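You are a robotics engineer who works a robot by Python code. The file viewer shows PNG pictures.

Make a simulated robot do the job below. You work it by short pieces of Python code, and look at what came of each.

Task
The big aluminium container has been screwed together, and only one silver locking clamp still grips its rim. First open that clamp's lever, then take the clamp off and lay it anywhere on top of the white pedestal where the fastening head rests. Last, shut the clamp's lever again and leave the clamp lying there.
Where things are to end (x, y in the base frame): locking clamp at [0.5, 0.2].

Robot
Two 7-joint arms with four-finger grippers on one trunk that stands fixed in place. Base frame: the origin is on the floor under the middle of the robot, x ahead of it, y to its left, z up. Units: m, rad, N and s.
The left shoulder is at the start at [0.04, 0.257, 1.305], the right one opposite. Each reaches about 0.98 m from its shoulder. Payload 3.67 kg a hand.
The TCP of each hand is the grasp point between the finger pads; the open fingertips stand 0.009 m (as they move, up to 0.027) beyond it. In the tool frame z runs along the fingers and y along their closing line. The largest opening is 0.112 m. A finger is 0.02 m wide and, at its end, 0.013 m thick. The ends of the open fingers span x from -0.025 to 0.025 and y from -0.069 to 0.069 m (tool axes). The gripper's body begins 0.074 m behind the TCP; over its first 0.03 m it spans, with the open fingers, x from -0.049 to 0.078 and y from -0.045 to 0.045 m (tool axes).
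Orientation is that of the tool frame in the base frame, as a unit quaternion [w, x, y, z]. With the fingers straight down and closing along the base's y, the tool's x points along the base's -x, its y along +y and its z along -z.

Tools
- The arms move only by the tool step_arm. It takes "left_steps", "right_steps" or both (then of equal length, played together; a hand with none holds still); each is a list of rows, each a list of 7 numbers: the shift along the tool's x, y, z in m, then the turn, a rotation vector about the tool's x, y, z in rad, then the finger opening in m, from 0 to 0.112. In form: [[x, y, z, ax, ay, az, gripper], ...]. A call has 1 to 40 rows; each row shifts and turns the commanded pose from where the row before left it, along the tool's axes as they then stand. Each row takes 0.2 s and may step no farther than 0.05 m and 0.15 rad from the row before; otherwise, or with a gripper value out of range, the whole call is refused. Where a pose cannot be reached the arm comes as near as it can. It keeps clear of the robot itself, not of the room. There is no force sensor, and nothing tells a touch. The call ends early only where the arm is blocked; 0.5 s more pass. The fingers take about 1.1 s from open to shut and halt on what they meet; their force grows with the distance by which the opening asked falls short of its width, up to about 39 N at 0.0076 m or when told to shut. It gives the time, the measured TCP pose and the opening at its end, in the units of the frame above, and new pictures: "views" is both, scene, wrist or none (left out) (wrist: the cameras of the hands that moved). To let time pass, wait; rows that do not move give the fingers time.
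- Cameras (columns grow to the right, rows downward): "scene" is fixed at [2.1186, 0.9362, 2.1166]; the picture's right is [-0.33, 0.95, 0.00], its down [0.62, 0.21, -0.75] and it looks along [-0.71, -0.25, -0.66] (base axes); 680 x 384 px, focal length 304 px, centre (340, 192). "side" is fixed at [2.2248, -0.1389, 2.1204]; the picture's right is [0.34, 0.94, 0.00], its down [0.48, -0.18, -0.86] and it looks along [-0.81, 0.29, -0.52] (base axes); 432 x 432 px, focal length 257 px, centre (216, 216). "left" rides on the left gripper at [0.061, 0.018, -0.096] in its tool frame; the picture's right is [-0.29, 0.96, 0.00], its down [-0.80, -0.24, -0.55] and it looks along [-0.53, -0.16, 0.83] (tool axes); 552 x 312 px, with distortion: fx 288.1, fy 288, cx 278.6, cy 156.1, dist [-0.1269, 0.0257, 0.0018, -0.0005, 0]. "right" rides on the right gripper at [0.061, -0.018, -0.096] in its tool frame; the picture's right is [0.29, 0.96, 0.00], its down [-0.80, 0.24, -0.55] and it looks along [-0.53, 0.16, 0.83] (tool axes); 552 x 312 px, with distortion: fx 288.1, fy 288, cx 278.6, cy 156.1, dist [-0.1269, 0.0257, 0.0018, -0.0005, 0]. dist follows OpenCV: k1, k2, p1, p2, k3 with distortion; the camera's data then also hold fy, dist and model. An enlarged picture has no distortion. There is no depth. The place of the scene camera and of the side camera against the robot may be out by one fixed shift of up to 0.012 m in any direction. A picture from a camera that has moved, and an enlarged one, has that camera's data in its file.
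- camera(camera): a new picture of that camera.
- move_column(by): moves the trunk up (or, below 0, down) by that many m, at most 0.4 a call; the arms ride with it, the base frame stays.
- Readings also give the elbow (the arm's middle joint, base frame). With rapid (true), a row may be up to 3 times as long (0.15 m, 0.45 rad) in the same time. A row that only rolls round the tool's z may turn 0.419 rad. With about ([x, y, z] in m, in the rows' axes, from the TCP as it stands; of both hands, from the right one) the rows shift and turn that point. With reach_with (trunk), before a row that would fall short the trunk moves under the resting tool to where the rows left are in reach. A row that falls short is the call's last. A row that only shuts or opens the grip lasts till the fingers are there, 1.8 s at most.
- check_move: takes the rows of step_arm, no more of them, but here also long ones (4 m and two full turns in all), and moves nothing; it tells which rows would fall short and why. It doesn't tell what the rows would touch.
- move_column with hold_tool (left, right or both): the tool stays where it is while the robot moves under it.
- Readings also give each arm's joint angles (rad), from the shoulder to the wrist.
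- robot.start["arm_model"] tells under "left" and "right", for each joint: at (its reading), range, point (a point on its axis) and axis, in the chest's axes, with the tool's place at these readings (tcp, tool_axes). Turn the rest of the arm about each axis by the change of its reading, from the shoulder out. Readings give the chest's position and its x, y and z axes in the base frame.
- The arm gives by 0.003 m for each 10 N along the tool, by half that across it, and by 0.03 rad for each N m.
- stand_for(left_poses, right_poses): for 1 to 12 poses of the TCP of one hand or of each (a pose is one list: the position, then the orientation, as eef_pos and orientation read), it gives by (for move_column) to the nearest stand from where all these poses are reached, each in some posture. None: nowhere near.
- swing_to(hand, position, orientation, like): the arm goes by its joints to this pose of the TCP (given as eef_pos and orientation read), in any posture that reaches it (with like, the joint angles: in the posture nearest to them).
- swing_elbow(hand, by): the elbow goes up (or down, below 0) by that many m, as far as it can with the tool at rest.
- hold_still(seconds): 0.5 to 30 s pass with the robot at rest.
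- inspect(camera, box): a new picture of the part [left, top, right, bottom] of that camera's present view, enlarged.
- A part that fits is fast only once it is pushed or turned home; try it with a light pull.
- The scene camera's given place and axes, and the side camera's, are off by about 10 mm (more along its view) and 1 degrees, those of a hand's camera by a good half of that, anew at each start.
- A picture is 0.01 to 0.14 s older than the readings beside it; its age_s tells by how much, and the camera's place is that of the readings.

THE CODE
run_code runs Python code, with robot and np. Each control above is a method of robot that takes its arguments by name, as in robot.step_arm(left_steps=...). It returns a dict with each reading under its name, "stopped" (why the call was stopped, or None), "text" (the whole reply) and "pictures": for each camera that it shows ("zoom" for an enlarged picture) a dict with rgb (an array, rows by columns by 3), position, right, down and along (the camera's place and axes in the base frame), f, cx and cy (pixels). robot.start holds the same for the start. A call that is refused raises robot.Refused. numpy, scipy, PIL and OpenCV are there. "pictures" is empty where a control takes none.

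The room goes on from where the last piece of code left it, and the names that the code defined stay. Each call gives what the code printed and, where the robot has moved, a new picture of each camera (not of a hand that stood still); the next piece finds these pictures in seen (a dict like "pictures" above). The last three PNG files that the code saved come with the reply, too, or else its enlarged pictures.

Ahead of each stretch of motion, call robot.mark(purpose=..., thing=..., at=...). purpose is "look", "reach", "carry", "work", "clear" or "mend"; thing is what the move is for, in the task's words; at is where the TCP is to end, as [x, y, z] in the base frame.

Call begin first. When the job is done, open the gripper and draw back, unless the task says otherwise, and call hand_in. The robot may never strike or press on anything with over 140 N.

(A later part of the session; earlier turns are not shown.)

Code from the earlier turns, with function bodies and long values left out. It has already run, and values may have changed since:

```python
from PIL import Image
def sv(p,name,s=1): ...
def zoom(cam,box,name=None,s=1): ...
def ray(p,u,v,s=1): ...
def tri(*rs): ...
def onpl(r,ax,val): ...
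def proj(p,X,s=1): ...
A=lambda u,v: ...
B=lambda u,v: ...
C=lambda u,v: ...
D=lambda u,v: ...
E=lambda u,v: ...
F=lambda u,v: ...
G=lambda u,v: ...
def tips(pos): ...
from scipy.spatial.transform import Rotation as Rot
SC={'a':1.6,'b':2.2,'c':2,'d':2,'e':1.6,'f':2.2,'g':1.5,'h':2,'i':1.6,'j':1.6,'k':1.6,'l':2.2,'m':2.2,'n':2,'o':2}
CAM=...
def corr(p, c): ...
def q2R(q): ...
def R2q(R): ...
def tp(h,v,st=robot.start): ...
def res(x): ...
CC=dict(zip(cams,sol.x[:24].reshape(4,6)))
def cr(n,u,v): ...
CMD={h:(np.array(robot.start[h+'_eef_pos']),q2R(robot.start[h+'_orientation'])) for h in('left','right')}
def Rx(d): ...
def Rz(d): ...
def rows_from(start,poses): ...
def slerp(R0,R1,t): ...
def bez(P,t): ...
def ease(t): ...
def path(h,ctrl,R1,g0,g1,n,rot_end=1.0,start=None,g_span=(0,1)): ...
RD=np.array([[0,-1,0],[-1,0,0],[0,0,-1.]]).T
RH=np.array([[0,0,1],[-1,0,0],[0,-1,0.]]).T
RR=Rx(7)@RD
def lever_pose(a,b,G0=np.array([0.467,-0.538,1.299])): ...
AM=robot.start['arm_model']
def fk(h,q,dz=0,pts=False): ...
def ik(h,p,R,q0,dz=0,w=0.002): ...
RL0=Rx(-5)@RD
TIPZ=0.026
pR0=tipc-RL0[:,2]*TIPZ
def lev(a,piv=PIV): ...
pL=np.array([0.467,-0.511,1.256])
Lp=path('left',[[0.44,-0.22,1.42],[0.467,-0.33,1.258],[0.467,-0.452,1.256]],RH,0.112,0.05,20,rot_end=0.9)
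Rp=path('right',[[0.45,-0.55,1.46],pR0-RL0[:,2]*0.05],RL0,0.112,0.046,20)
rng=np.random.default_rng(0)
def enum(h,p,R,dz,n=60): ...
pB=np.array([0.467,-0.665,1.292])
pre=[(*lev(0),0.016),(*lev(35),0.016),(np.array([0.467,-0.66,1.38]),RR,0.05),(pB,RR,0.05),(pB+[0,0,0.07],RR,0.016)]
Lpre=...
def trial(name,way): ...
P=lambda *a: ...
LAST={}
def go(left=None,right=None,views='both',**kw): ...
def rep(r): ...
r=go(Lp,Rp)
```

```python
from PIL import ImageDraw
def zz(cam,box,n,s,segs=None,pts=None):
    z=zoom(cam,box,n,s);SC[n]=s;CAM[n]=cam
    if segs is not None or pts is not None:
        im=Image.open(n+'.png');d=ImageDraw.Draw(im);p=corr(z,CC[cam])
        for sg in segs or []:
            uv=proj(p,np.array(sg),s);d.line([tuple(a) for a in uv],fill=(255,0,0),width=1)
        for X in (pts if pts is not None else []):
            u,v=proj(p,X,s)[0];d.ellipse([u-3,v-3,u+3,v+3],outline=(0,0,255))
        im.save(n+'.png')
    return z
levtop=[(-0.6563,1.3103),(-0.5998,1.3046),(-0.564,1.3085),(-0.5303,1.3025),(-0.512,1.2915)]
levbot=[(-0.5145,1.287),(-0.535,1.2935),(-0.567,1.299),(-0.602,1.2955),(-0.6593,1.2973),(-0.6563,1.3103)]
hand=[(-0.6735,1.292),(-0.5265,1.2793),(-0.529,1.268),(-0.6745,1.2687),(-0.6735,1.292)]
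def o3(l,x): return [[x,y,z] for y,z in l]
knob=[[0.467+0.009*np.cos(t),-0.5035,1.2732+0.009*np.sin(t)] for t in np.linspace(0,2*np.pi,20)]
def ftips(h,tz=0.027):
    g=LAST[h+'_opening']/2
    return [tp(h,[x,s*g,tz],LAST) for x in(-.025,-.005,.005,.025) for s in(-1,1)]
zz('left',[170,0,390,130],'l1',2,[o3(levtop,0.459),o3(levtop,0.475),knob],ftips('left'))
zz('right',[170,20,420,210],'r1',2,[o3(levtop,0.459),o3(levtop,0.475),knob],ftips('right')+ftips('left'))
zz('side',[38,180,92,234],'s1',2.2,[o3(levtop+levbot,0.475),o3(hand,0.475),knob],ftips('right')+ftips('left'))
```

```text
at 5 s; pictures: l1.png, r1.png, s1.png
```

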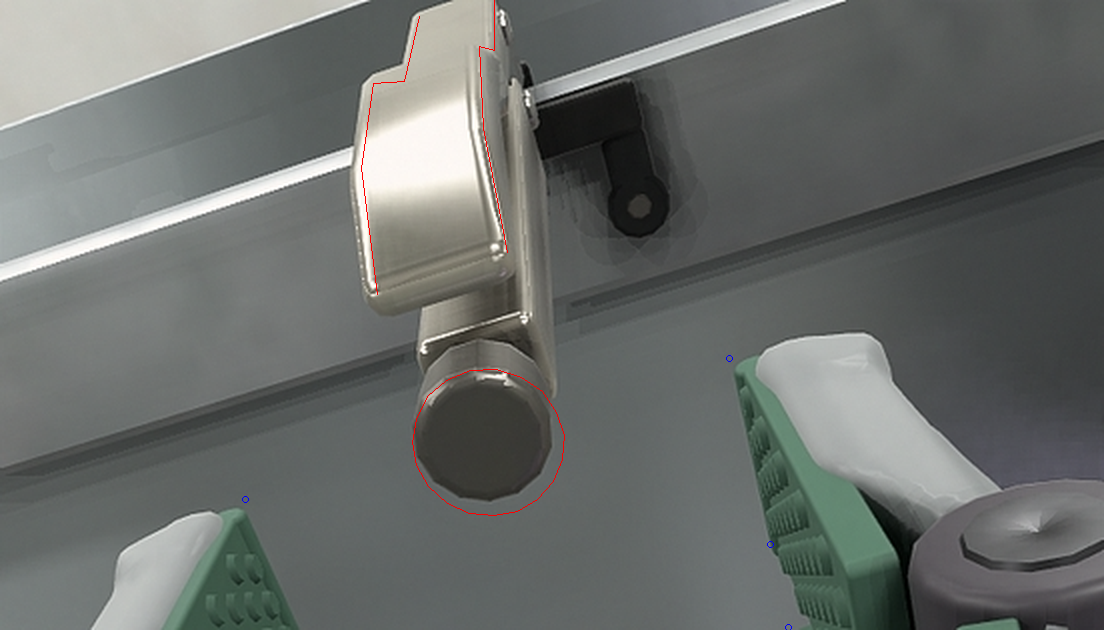

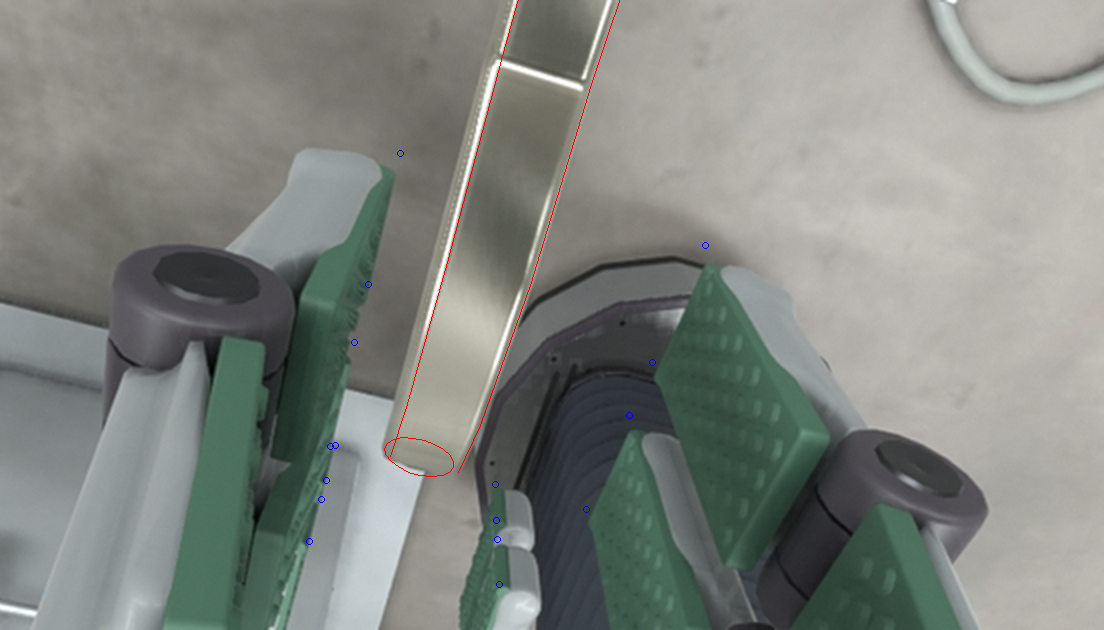

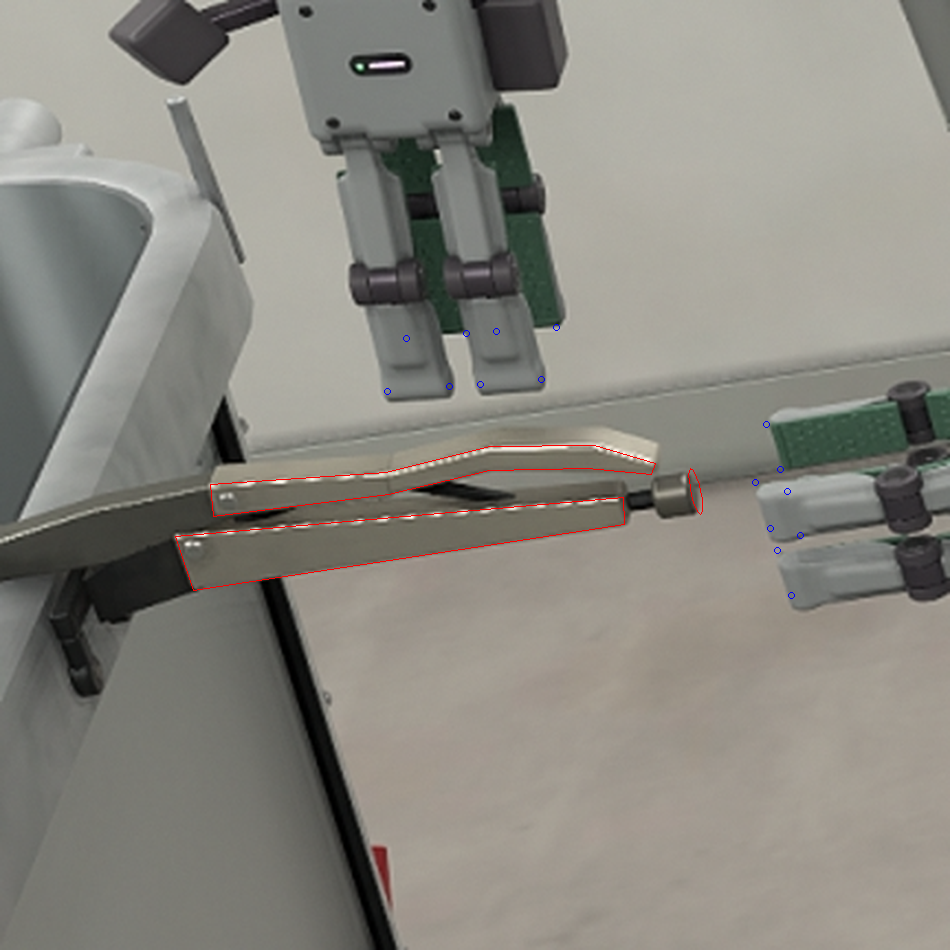

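```python
def sync(*hs):
    for h in hs: CMD[h]=(np.array(LAST[h+'_eef_pos']),q2R(LAST[h+'_orientation']))
sync('left','right')
XC=0.4675
PIV=np.array([XC,-0.653,1.304])
pR0=np.array([XC,-0.567,1.2905])-RL0[:,2]*TIPZ
pL=np.array([XC,-0.5115,1.2555])
Lp=path('left',[[XC,-0.48,1.2555],pL],RH,0.05,0.034,6,g_span=(0.4,1))
Rp=path('right',[pR0-RL0[:,2]*0.03,pR0],RL0,0.046,0.034,6,g_span=(0.4,1))
print(robot.check_move(left_steps=rows_from(CMD['left'],Lp),right_steps=rows_from(CMD['right'],Rp))['text'])
r=go(Lp,Rp,views='none')
zz('left',[170,0,390,150],'l1',2,[o3(levtop,0.459),o3(levtop,0.476),knob],ftips('left',.025))
zz('scene',[186,70,232,100],'s2',1.6,[o3(levtop+levbot,0.475),o3(hand,0.475),knob],ftips('right',.025)+ftips('left',.025))
zz('side',[45,188,85,228],'s1',2.2,[o3(levtop+levbot,0.475),o3(hand,0.475),knob],ftips('right',.025)+ftips('left',.025))
```

```text
every row is in reach
t 7.0 stopped None chest [0.0049, -0.0061, 1.3036]
left [ 0.4685 -0.511   1.2552] err [ 0.001   0.0005 -0.0003] [ 0.001  0.003 -0.003] open 0.034 [ 1.39 -0.37 -1.48  1.   -0.4   0.21 -1.4 ]
right [ 0.4674 -0.5646  1.3168] err [-0.0001  0.0001  0.0004] [-0.     0.     0.001] open 0.0338 [ 0.01  2.02  0.21  1.64  1.94 -1.75 -1.43]
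at 7 s; pictures: scene, right, left, side, l1.png, s2.png, s1.png
```

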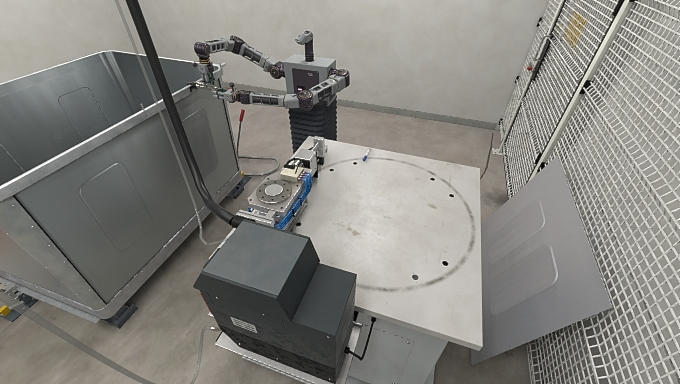

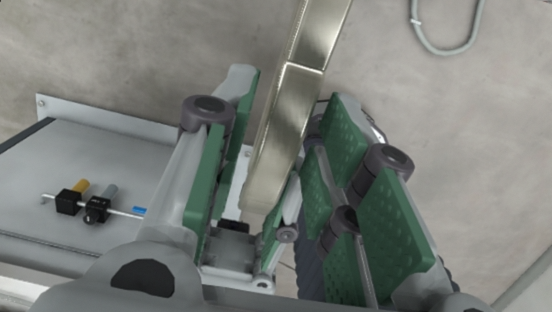

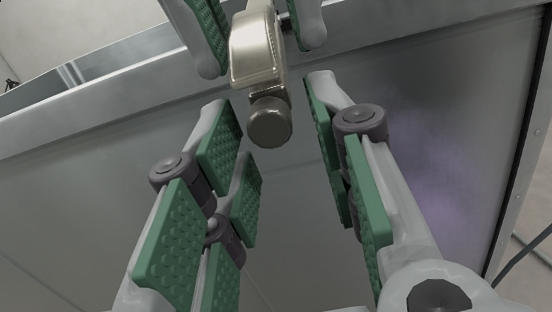

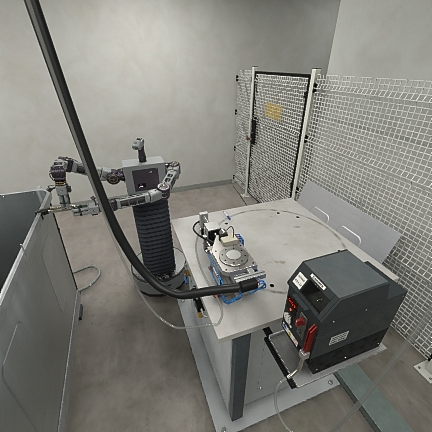

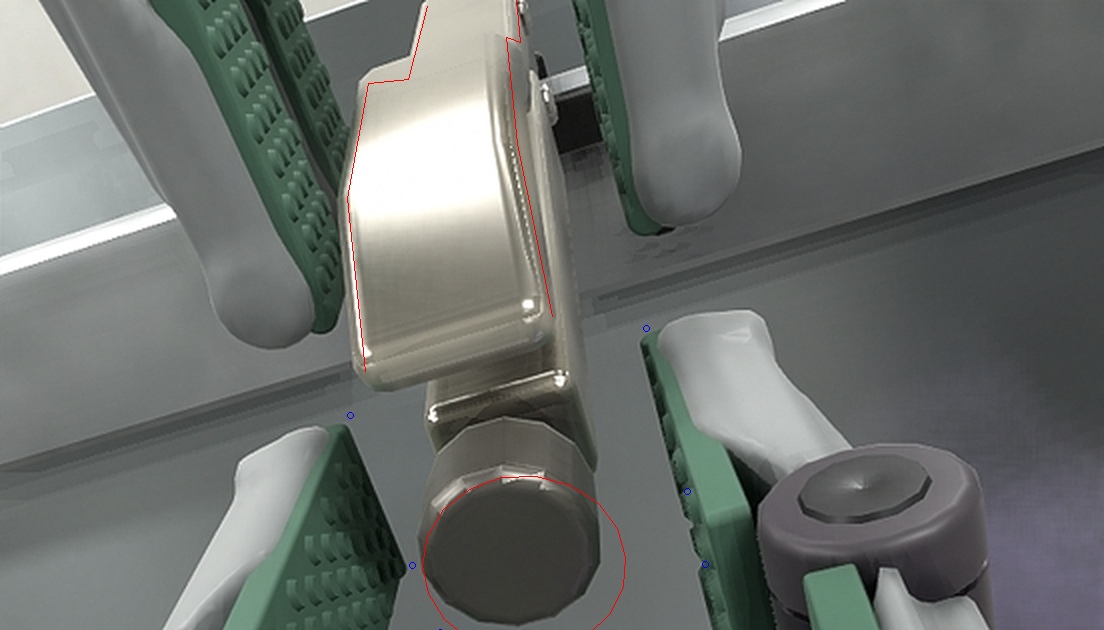

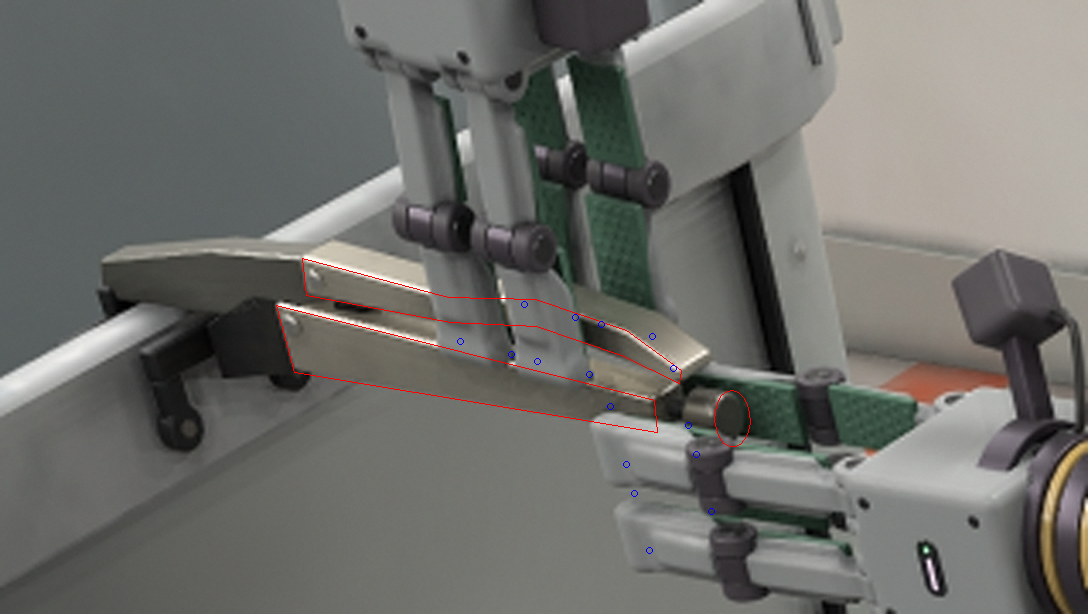

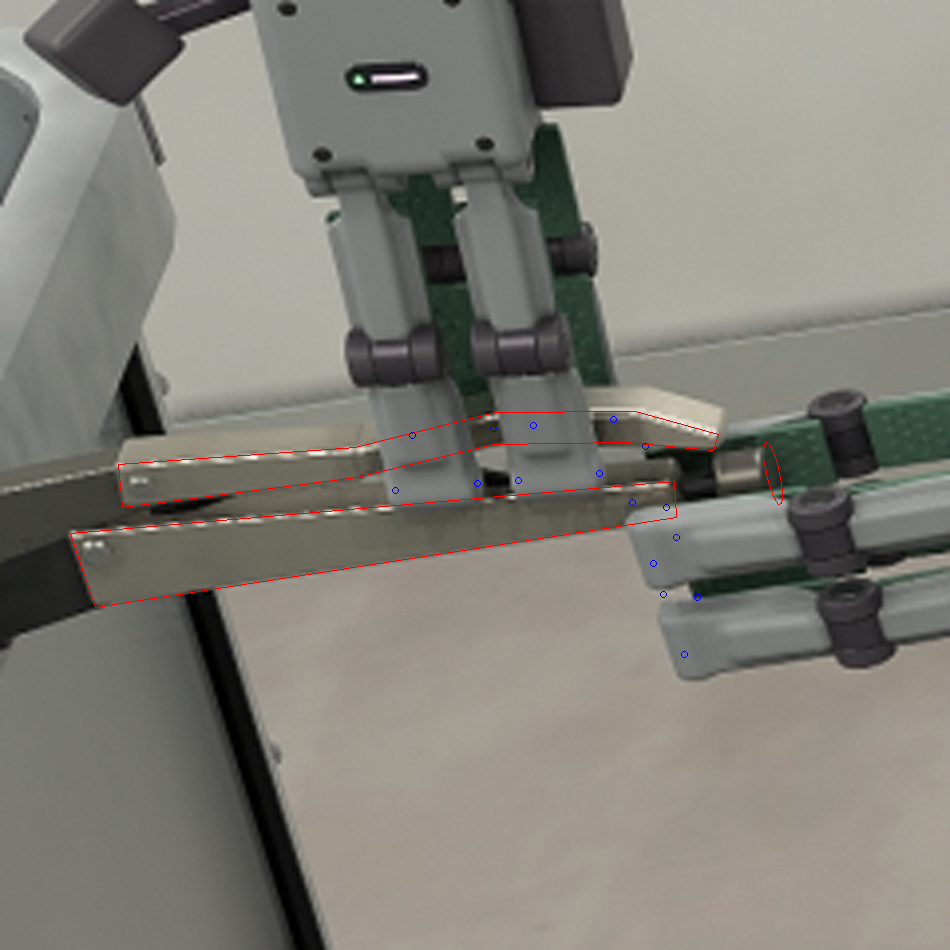

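```python
r=go([(*CMD['left'],0.0)],[(*CMD['right'],0.0)],views='none')
def look(extra=True):
    zz('left',[150,0,400,170],'l1',2)
    zz('scene',[186,66,236,100],'s2',1.6,[o3(levtop+levbot,0.475),o3(hand,0.475)])
    zz('side',[32,178,88,230],'s1',2.2,[o3(levtop+levbot,0.475),o3(hand,0.475)])
look()
```

```text
t 7.7 stopped None chest [0.005, -0.0056, 1.3036]
left [ 0.4682 -0.5119  1.2541] err [ 0.0007 -0.0004 -0.0014] [ 0.002  0.004 -0.006] open 0.0173 [ 1.39 -0.37 -1.48  1.   -0.4   0.22 -1.4 ]
right [ 0.4679 -0.5642  1.3172] err [0.0004 0.0005 0.0008] [ 0.001 -0.001  0.001] open 0.019 [ 0.01  2.01  0.21  1.64  1.94 -1.75 -1.44]
at 8 s; pictures: scene, right, left, side, l1.png, s2.png, s1.png
```

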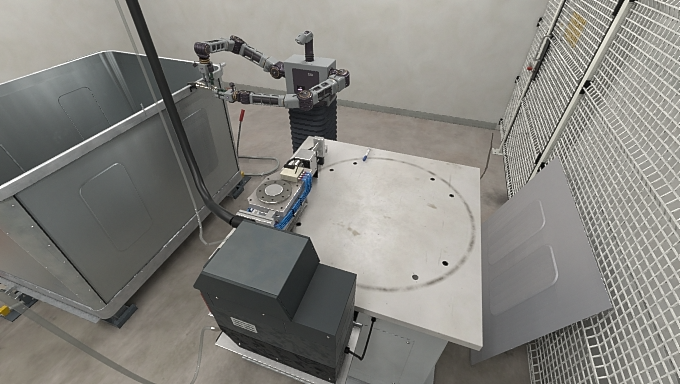

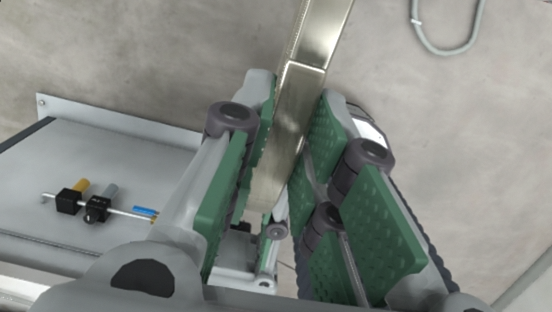

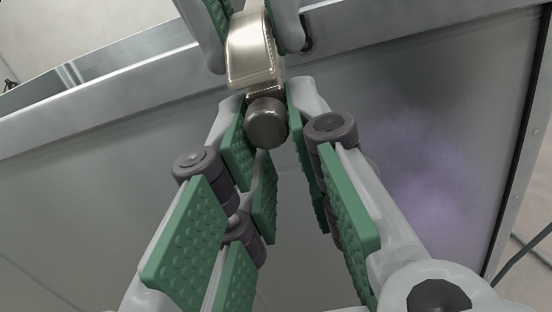

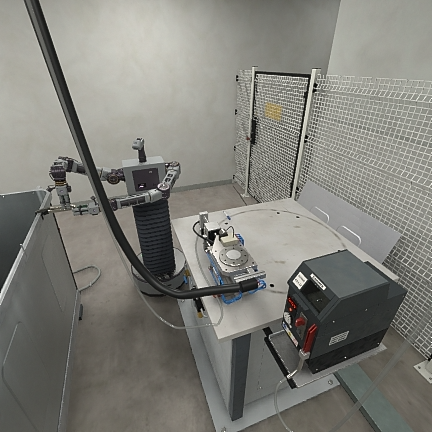

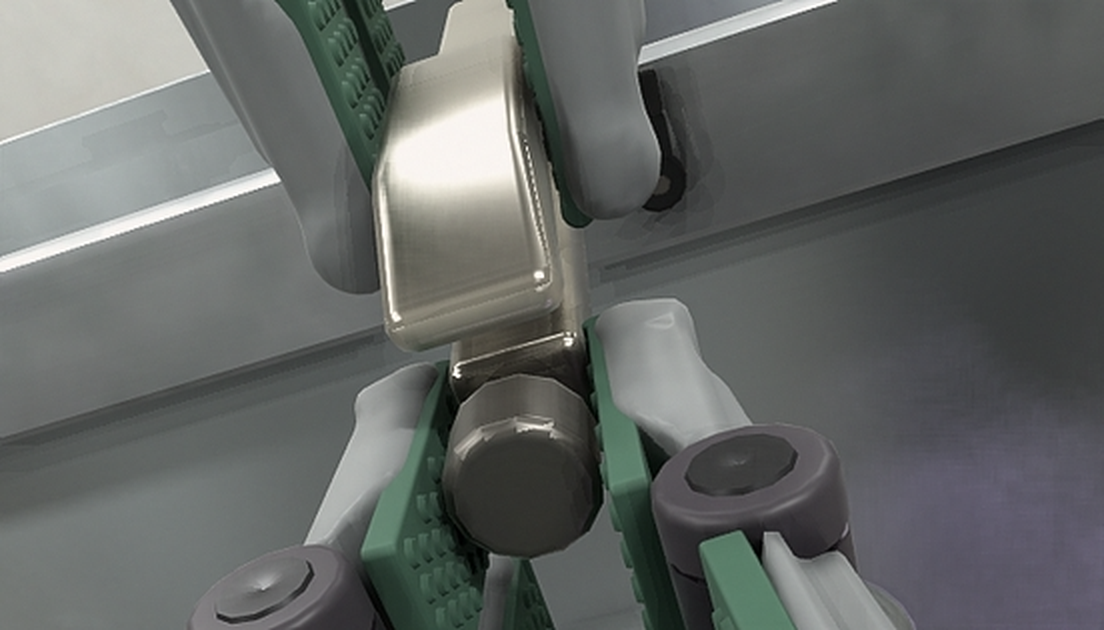

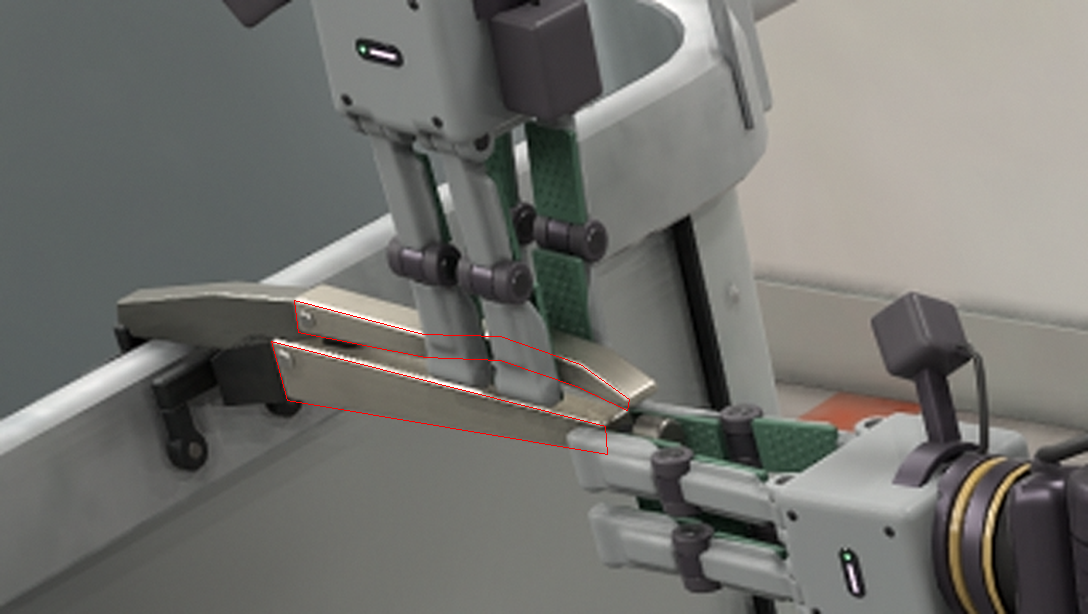

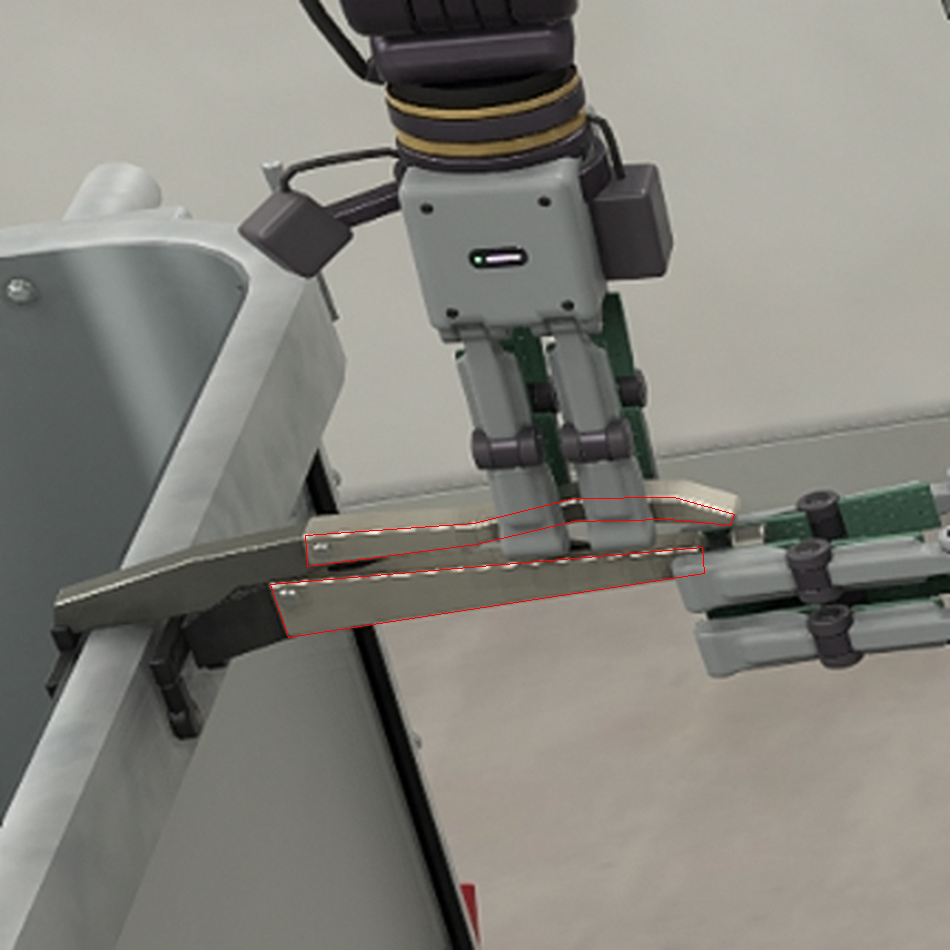

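```python
def lev(a,piv=None):
    piv=PIV if piv is None else piv
    return piv+Rx(a)@(pR0-piv),Rx(a)@RL0
def rot2(l,a,piv=(-0.653,1.304)):
    c,s=np.cos(np.radians(a)),np.sin(np.radians(a))
    return [(piv[0]+c*(y-piv[0])-s*(z-piv[1]),piv[1]+s*(y-piv[0])+c*(z-piv[1])) for y,z in l]
def look(a):
    zz('scene',[186,66,236,100],'s2',1.6,[o3(rot2(levtop+levbot,a),0.475),o3(hand,0.475)])
    zz('side',[32,178,88,230],'s1',2.2,[o3(rot2(levtop+levbot,a),0.475),o3(hand,0.475)])
robot.mark(purpose='work',thing="open the locking clamp's lever",at=[float(v) for v in lev(30)[0]])
r=go(None,[(*lev(a),0.0) for a in(1.5,4,7,10,13,16)],views='none')
look(16)
```

```text
t 9.3 stopped None chest [0.0066, -0.0067, 1.3046]
left [ 0.4687 -0.5119  1.2557] err [ 0.0012 -0.0004  0.0002] [-0.     0.002 -0.006] open 0.0173 [ 1.39 -0.36 -1.48  1.02 -0.4   0.21 -1.4 ]
right [ 0.4684 -0.5715  1.3265] err [ 0.0009  0.0001 -0.0138] [-0.009  0.015  0.004] open 0.019 [-0.05  1.96  0.27  1.47  2.13 -1.82 -1.52]
at 9 s; pictures: scene, right, left, side, s2.png, s1.png
```

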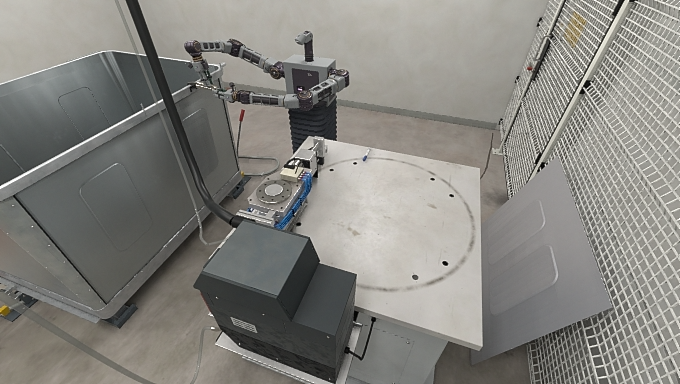

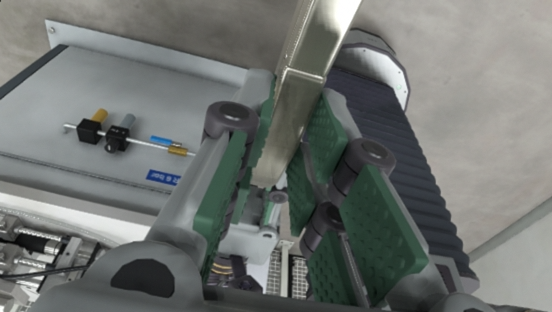

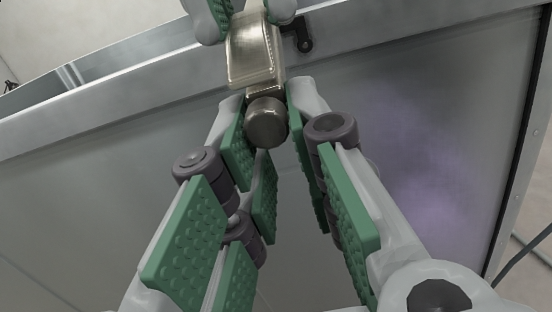

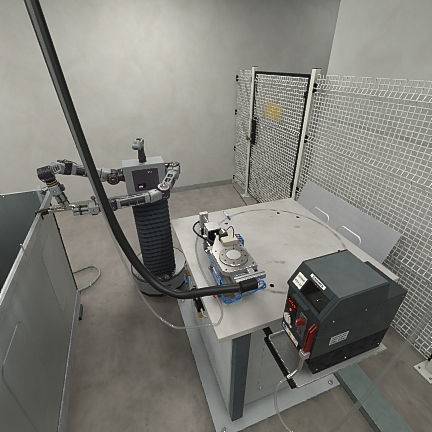

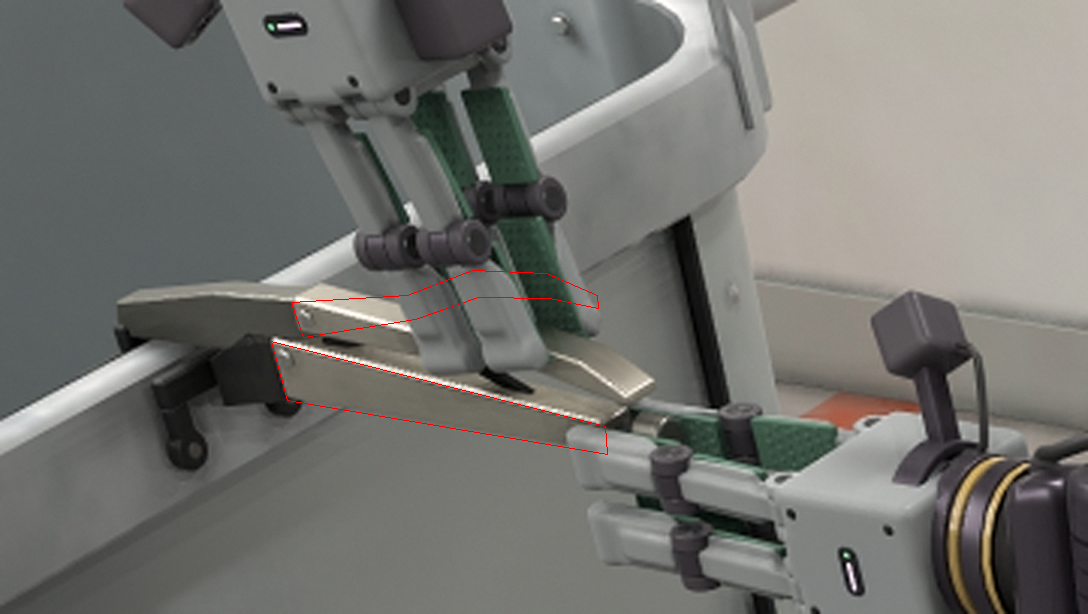

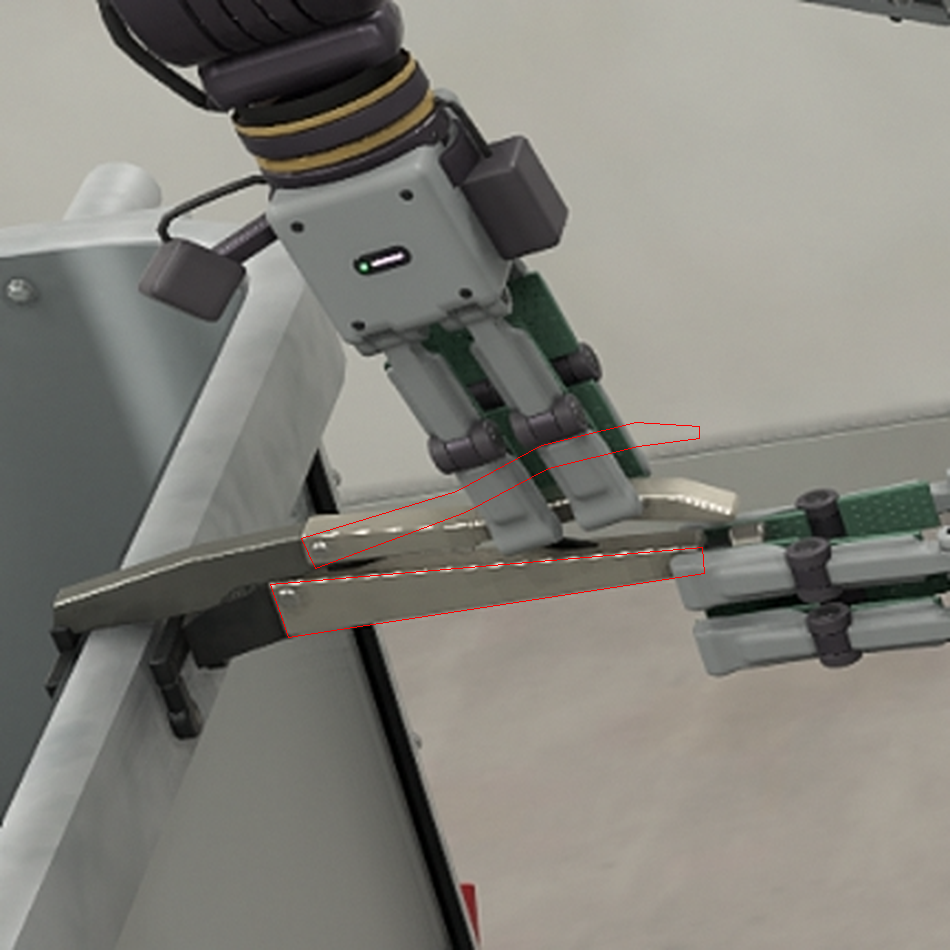

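```python
RL1=Rx(-2)@RD
pm=np.array(LAST['right_eef_pos'])
for zt_ in(1.286,1.288):
  for c in(-0.528,-0.535):
    pT=np.array([XC,c,zt_])-RL1[:,2]*0.0255
    P1=[(pm+[0,0,0.002],CMD['right'][1],0.0),(pm+[0,0,0.002],CMD['right'][1],0.032),(pT+[0,0,0.008],RL1,0.032),(pT,RL1,0.032),(pT,RL1,0.018)]
    print(zt_,c,robot.check_move(right_steps=rows_from(CMD['right'],P1))['text'])
zz('left',[180,0,340,130],'l1',2)
zz('side',[55,198,80,223],'s1',2.2)
```

```text
1.286 -0.528 every row is in reach
1.286 -0.535 every row is in reach
1.288 -0.528 every row is in reach
1.288 -0.535 every row is in reach
at 9 s; pictures: scene, side, l1.png, s1.png
```

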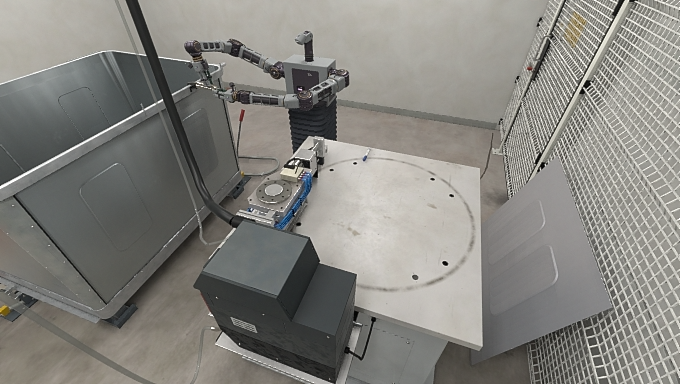

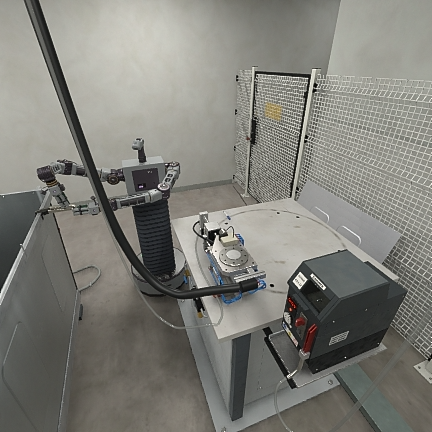

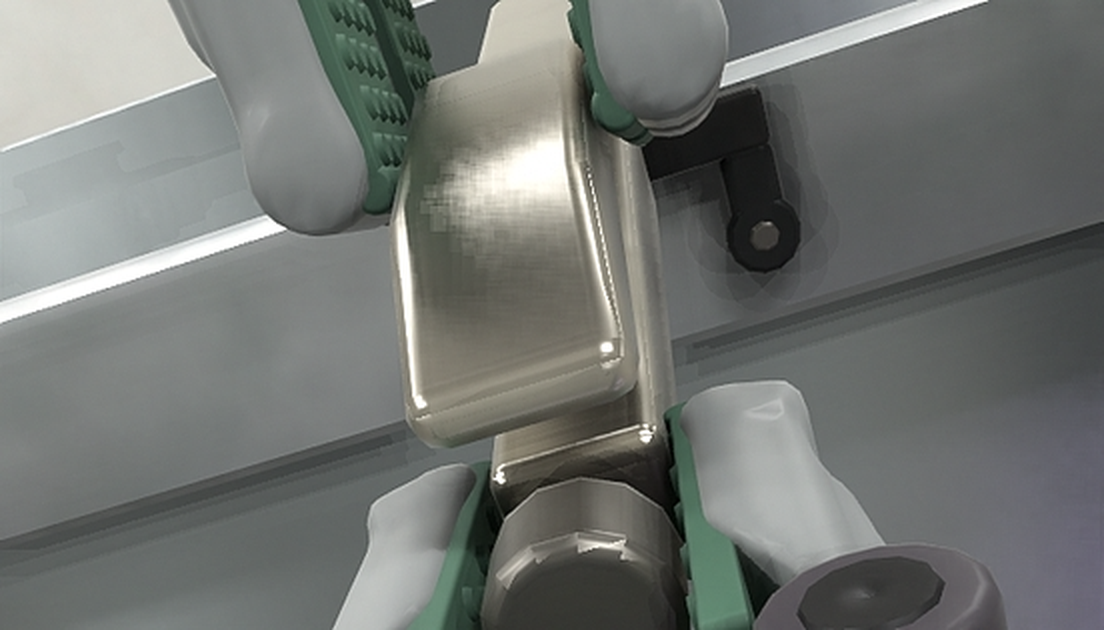

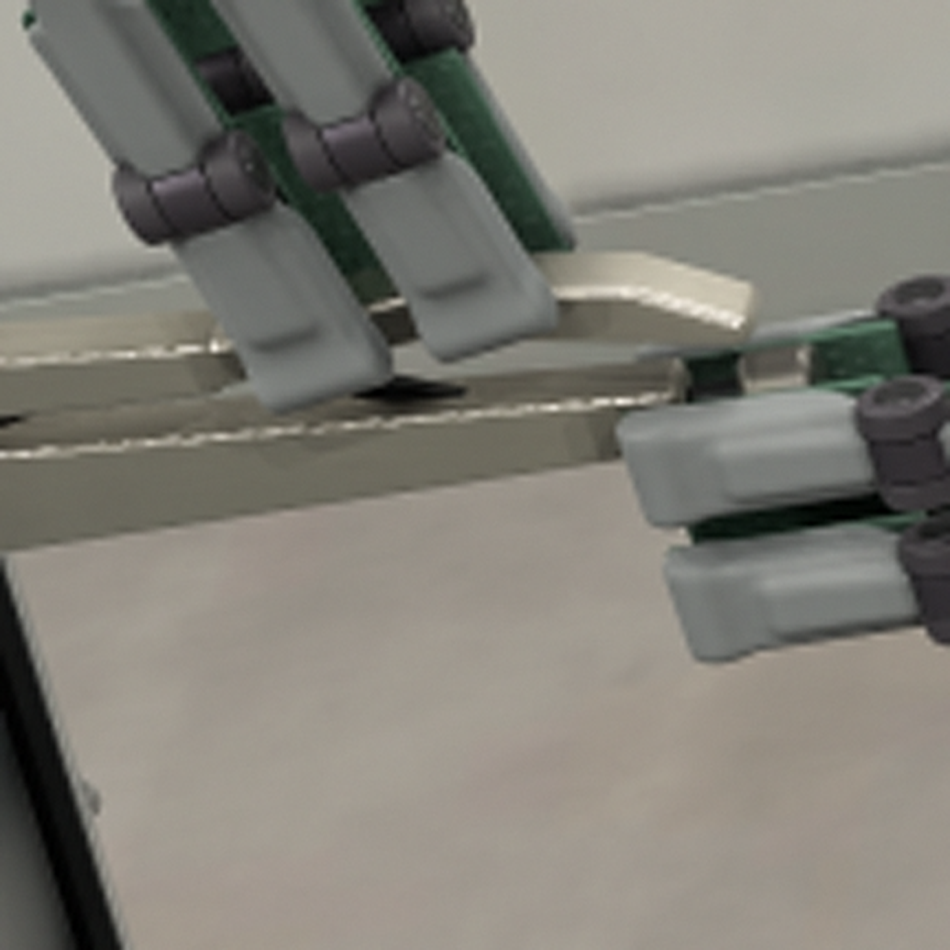

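```python
pT=np.array([XC,-0.530,1.2875])-RL1[:,2]*0.0255
robot.mark(purpose='mend',thing="locking clamp's lever: grip it anew at its tail",at=[float(v) for v in pT])
pm=np.array([XC,*LAST['right_eef_pos'][1:]])+[0,0,0.001];Rm=CMD['right'][1]
P1=[(pm+[0,0,0.006],Rm,0.0),(pm,Rm,0.0),(pm,Rm,0.032)]
P1+=path('right',[pT+[0,0,0.012],pT],RL1,0.032,0.032,5,start=(pm,Rm))
P1+=[(pT,RL1,0.0)]
r=go(None,P1,views='none')
zz('left',[180,0,340,130],'l1',2)
zz('side',[55,198,80,223],'s1',2.2)
```

```text
t 12.0 stopped None chest [0.0061, -0.0047, 1.3032]
left [ 0.4689 -0.512   1.2538] err [ 0.0014 -0.0005 -0.0017] [ 0.001  0.001 -0.001] open 0.0173 [ 1.39 -0.37 -1.48  1.01 -0.4   0.21 -1.4 ]
right [ 0.4678 -0.531   1.3145] err [ 0.0003 -0.0019  0.0015] [-0.003  0.001  0.003] open 0.019 [-0.01  2.    0.25  1.69  2.   -1.74 -1.37]
at 12 s; pictures: scene, right, left, side, l1.png, s1.png
```

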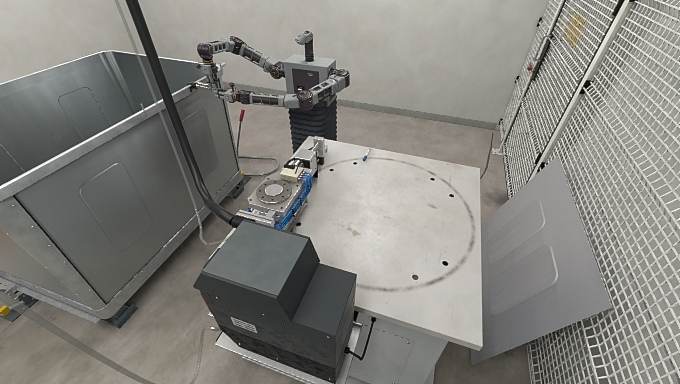

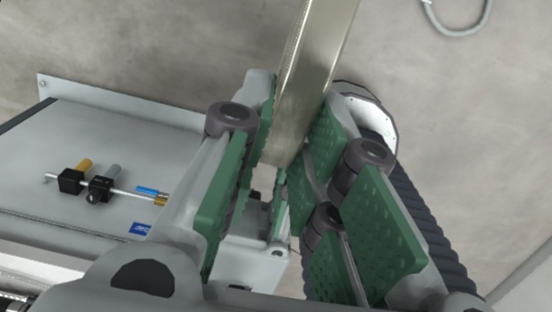

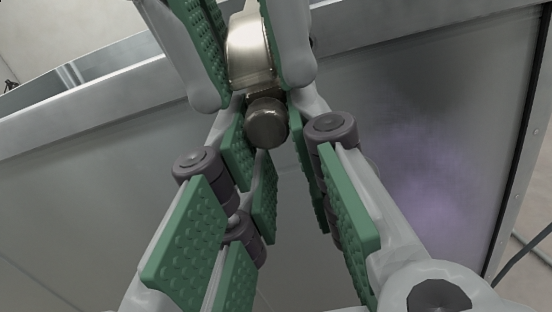

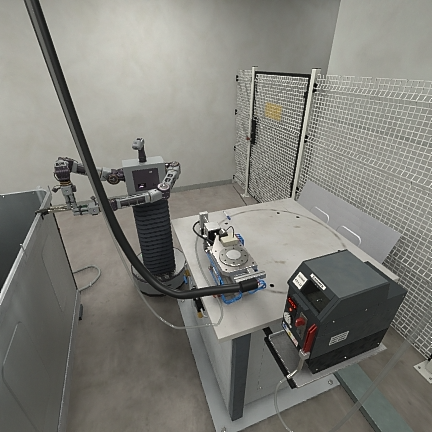

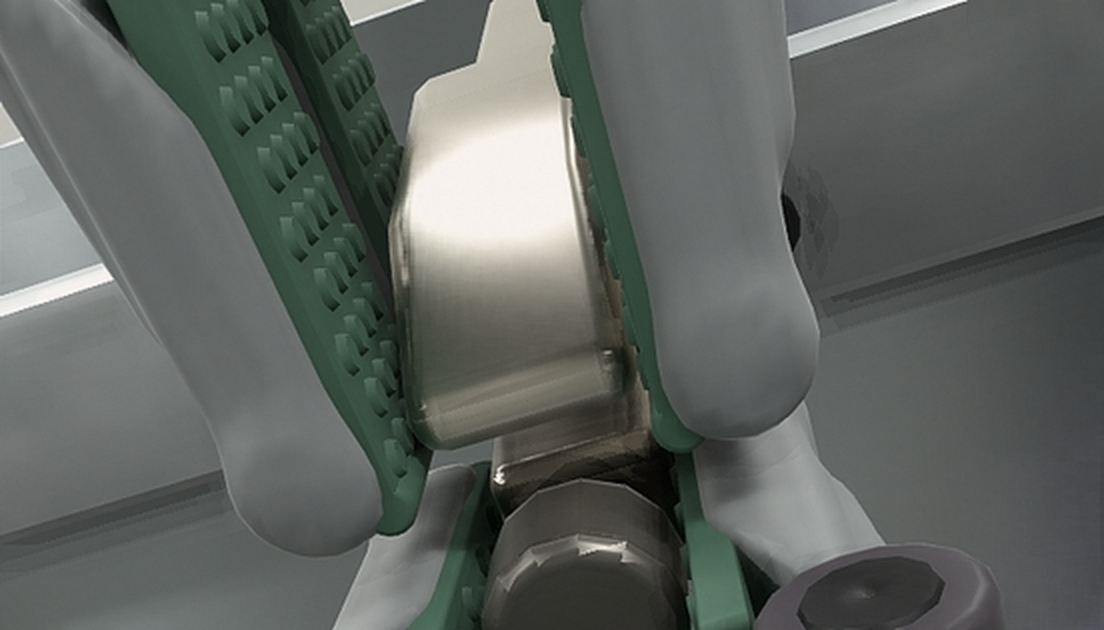

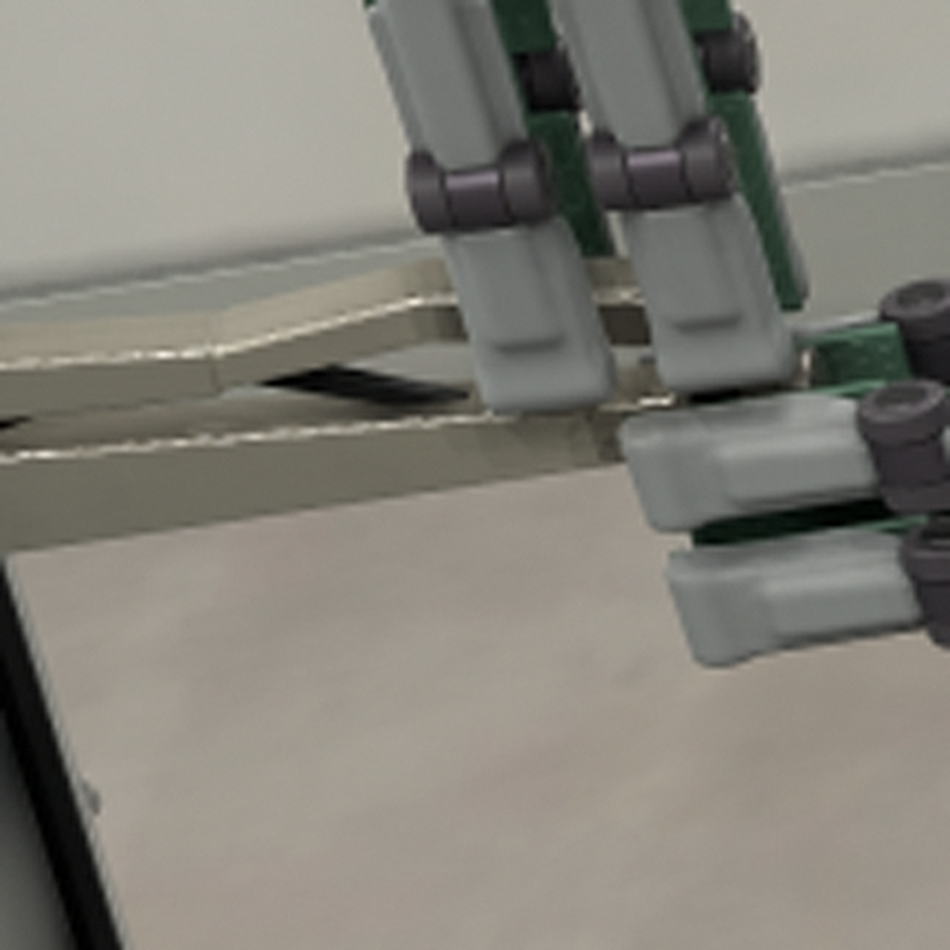

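```python
G1=np.array([XC,-0.534,1.298])
off1=RL1.T@(pT-G1)
def lev1(a,b=None):
    b=a if b is None else b
    R=Rx(b)@RL1
    return PIV+Rx(a)@(G1-PIV)+R@off1,R
robot.mark(purpose='work',thing="open the locking clamp's lever",at=[float(v) for v in lev1(30)[0]])
r=go(None,[(*lev1(a,b),0.0) for a,b in((2,0.3),(4.5,0.7),(7,1.2),(9,1.8),(11,2.5))],views='none')
look(11)
```

```text
t 13.5 stopped None chest [0.007, -0.006, 1.304]
left [ 0.4688 -0.5119  1.2553] err [ 0.0013 -0.0004 -0.0002] [-0.001  0.001 -0.007] open 0.0173 [ 1.39 -0.36 -1.48  1.02 -0.4   0.21 -1.4 ]
right [ 0.4684 -0.5309  1.3231] err [ 0.0009 -0.0001 -0.0129] [-0.     0.006  0.003] open 0.019 [-0.01  2.    0.27  1.66  2.04 -1.76 -1.38]
at 13 s; pictures: scene, right, left, side, s2.png, s1.png
```

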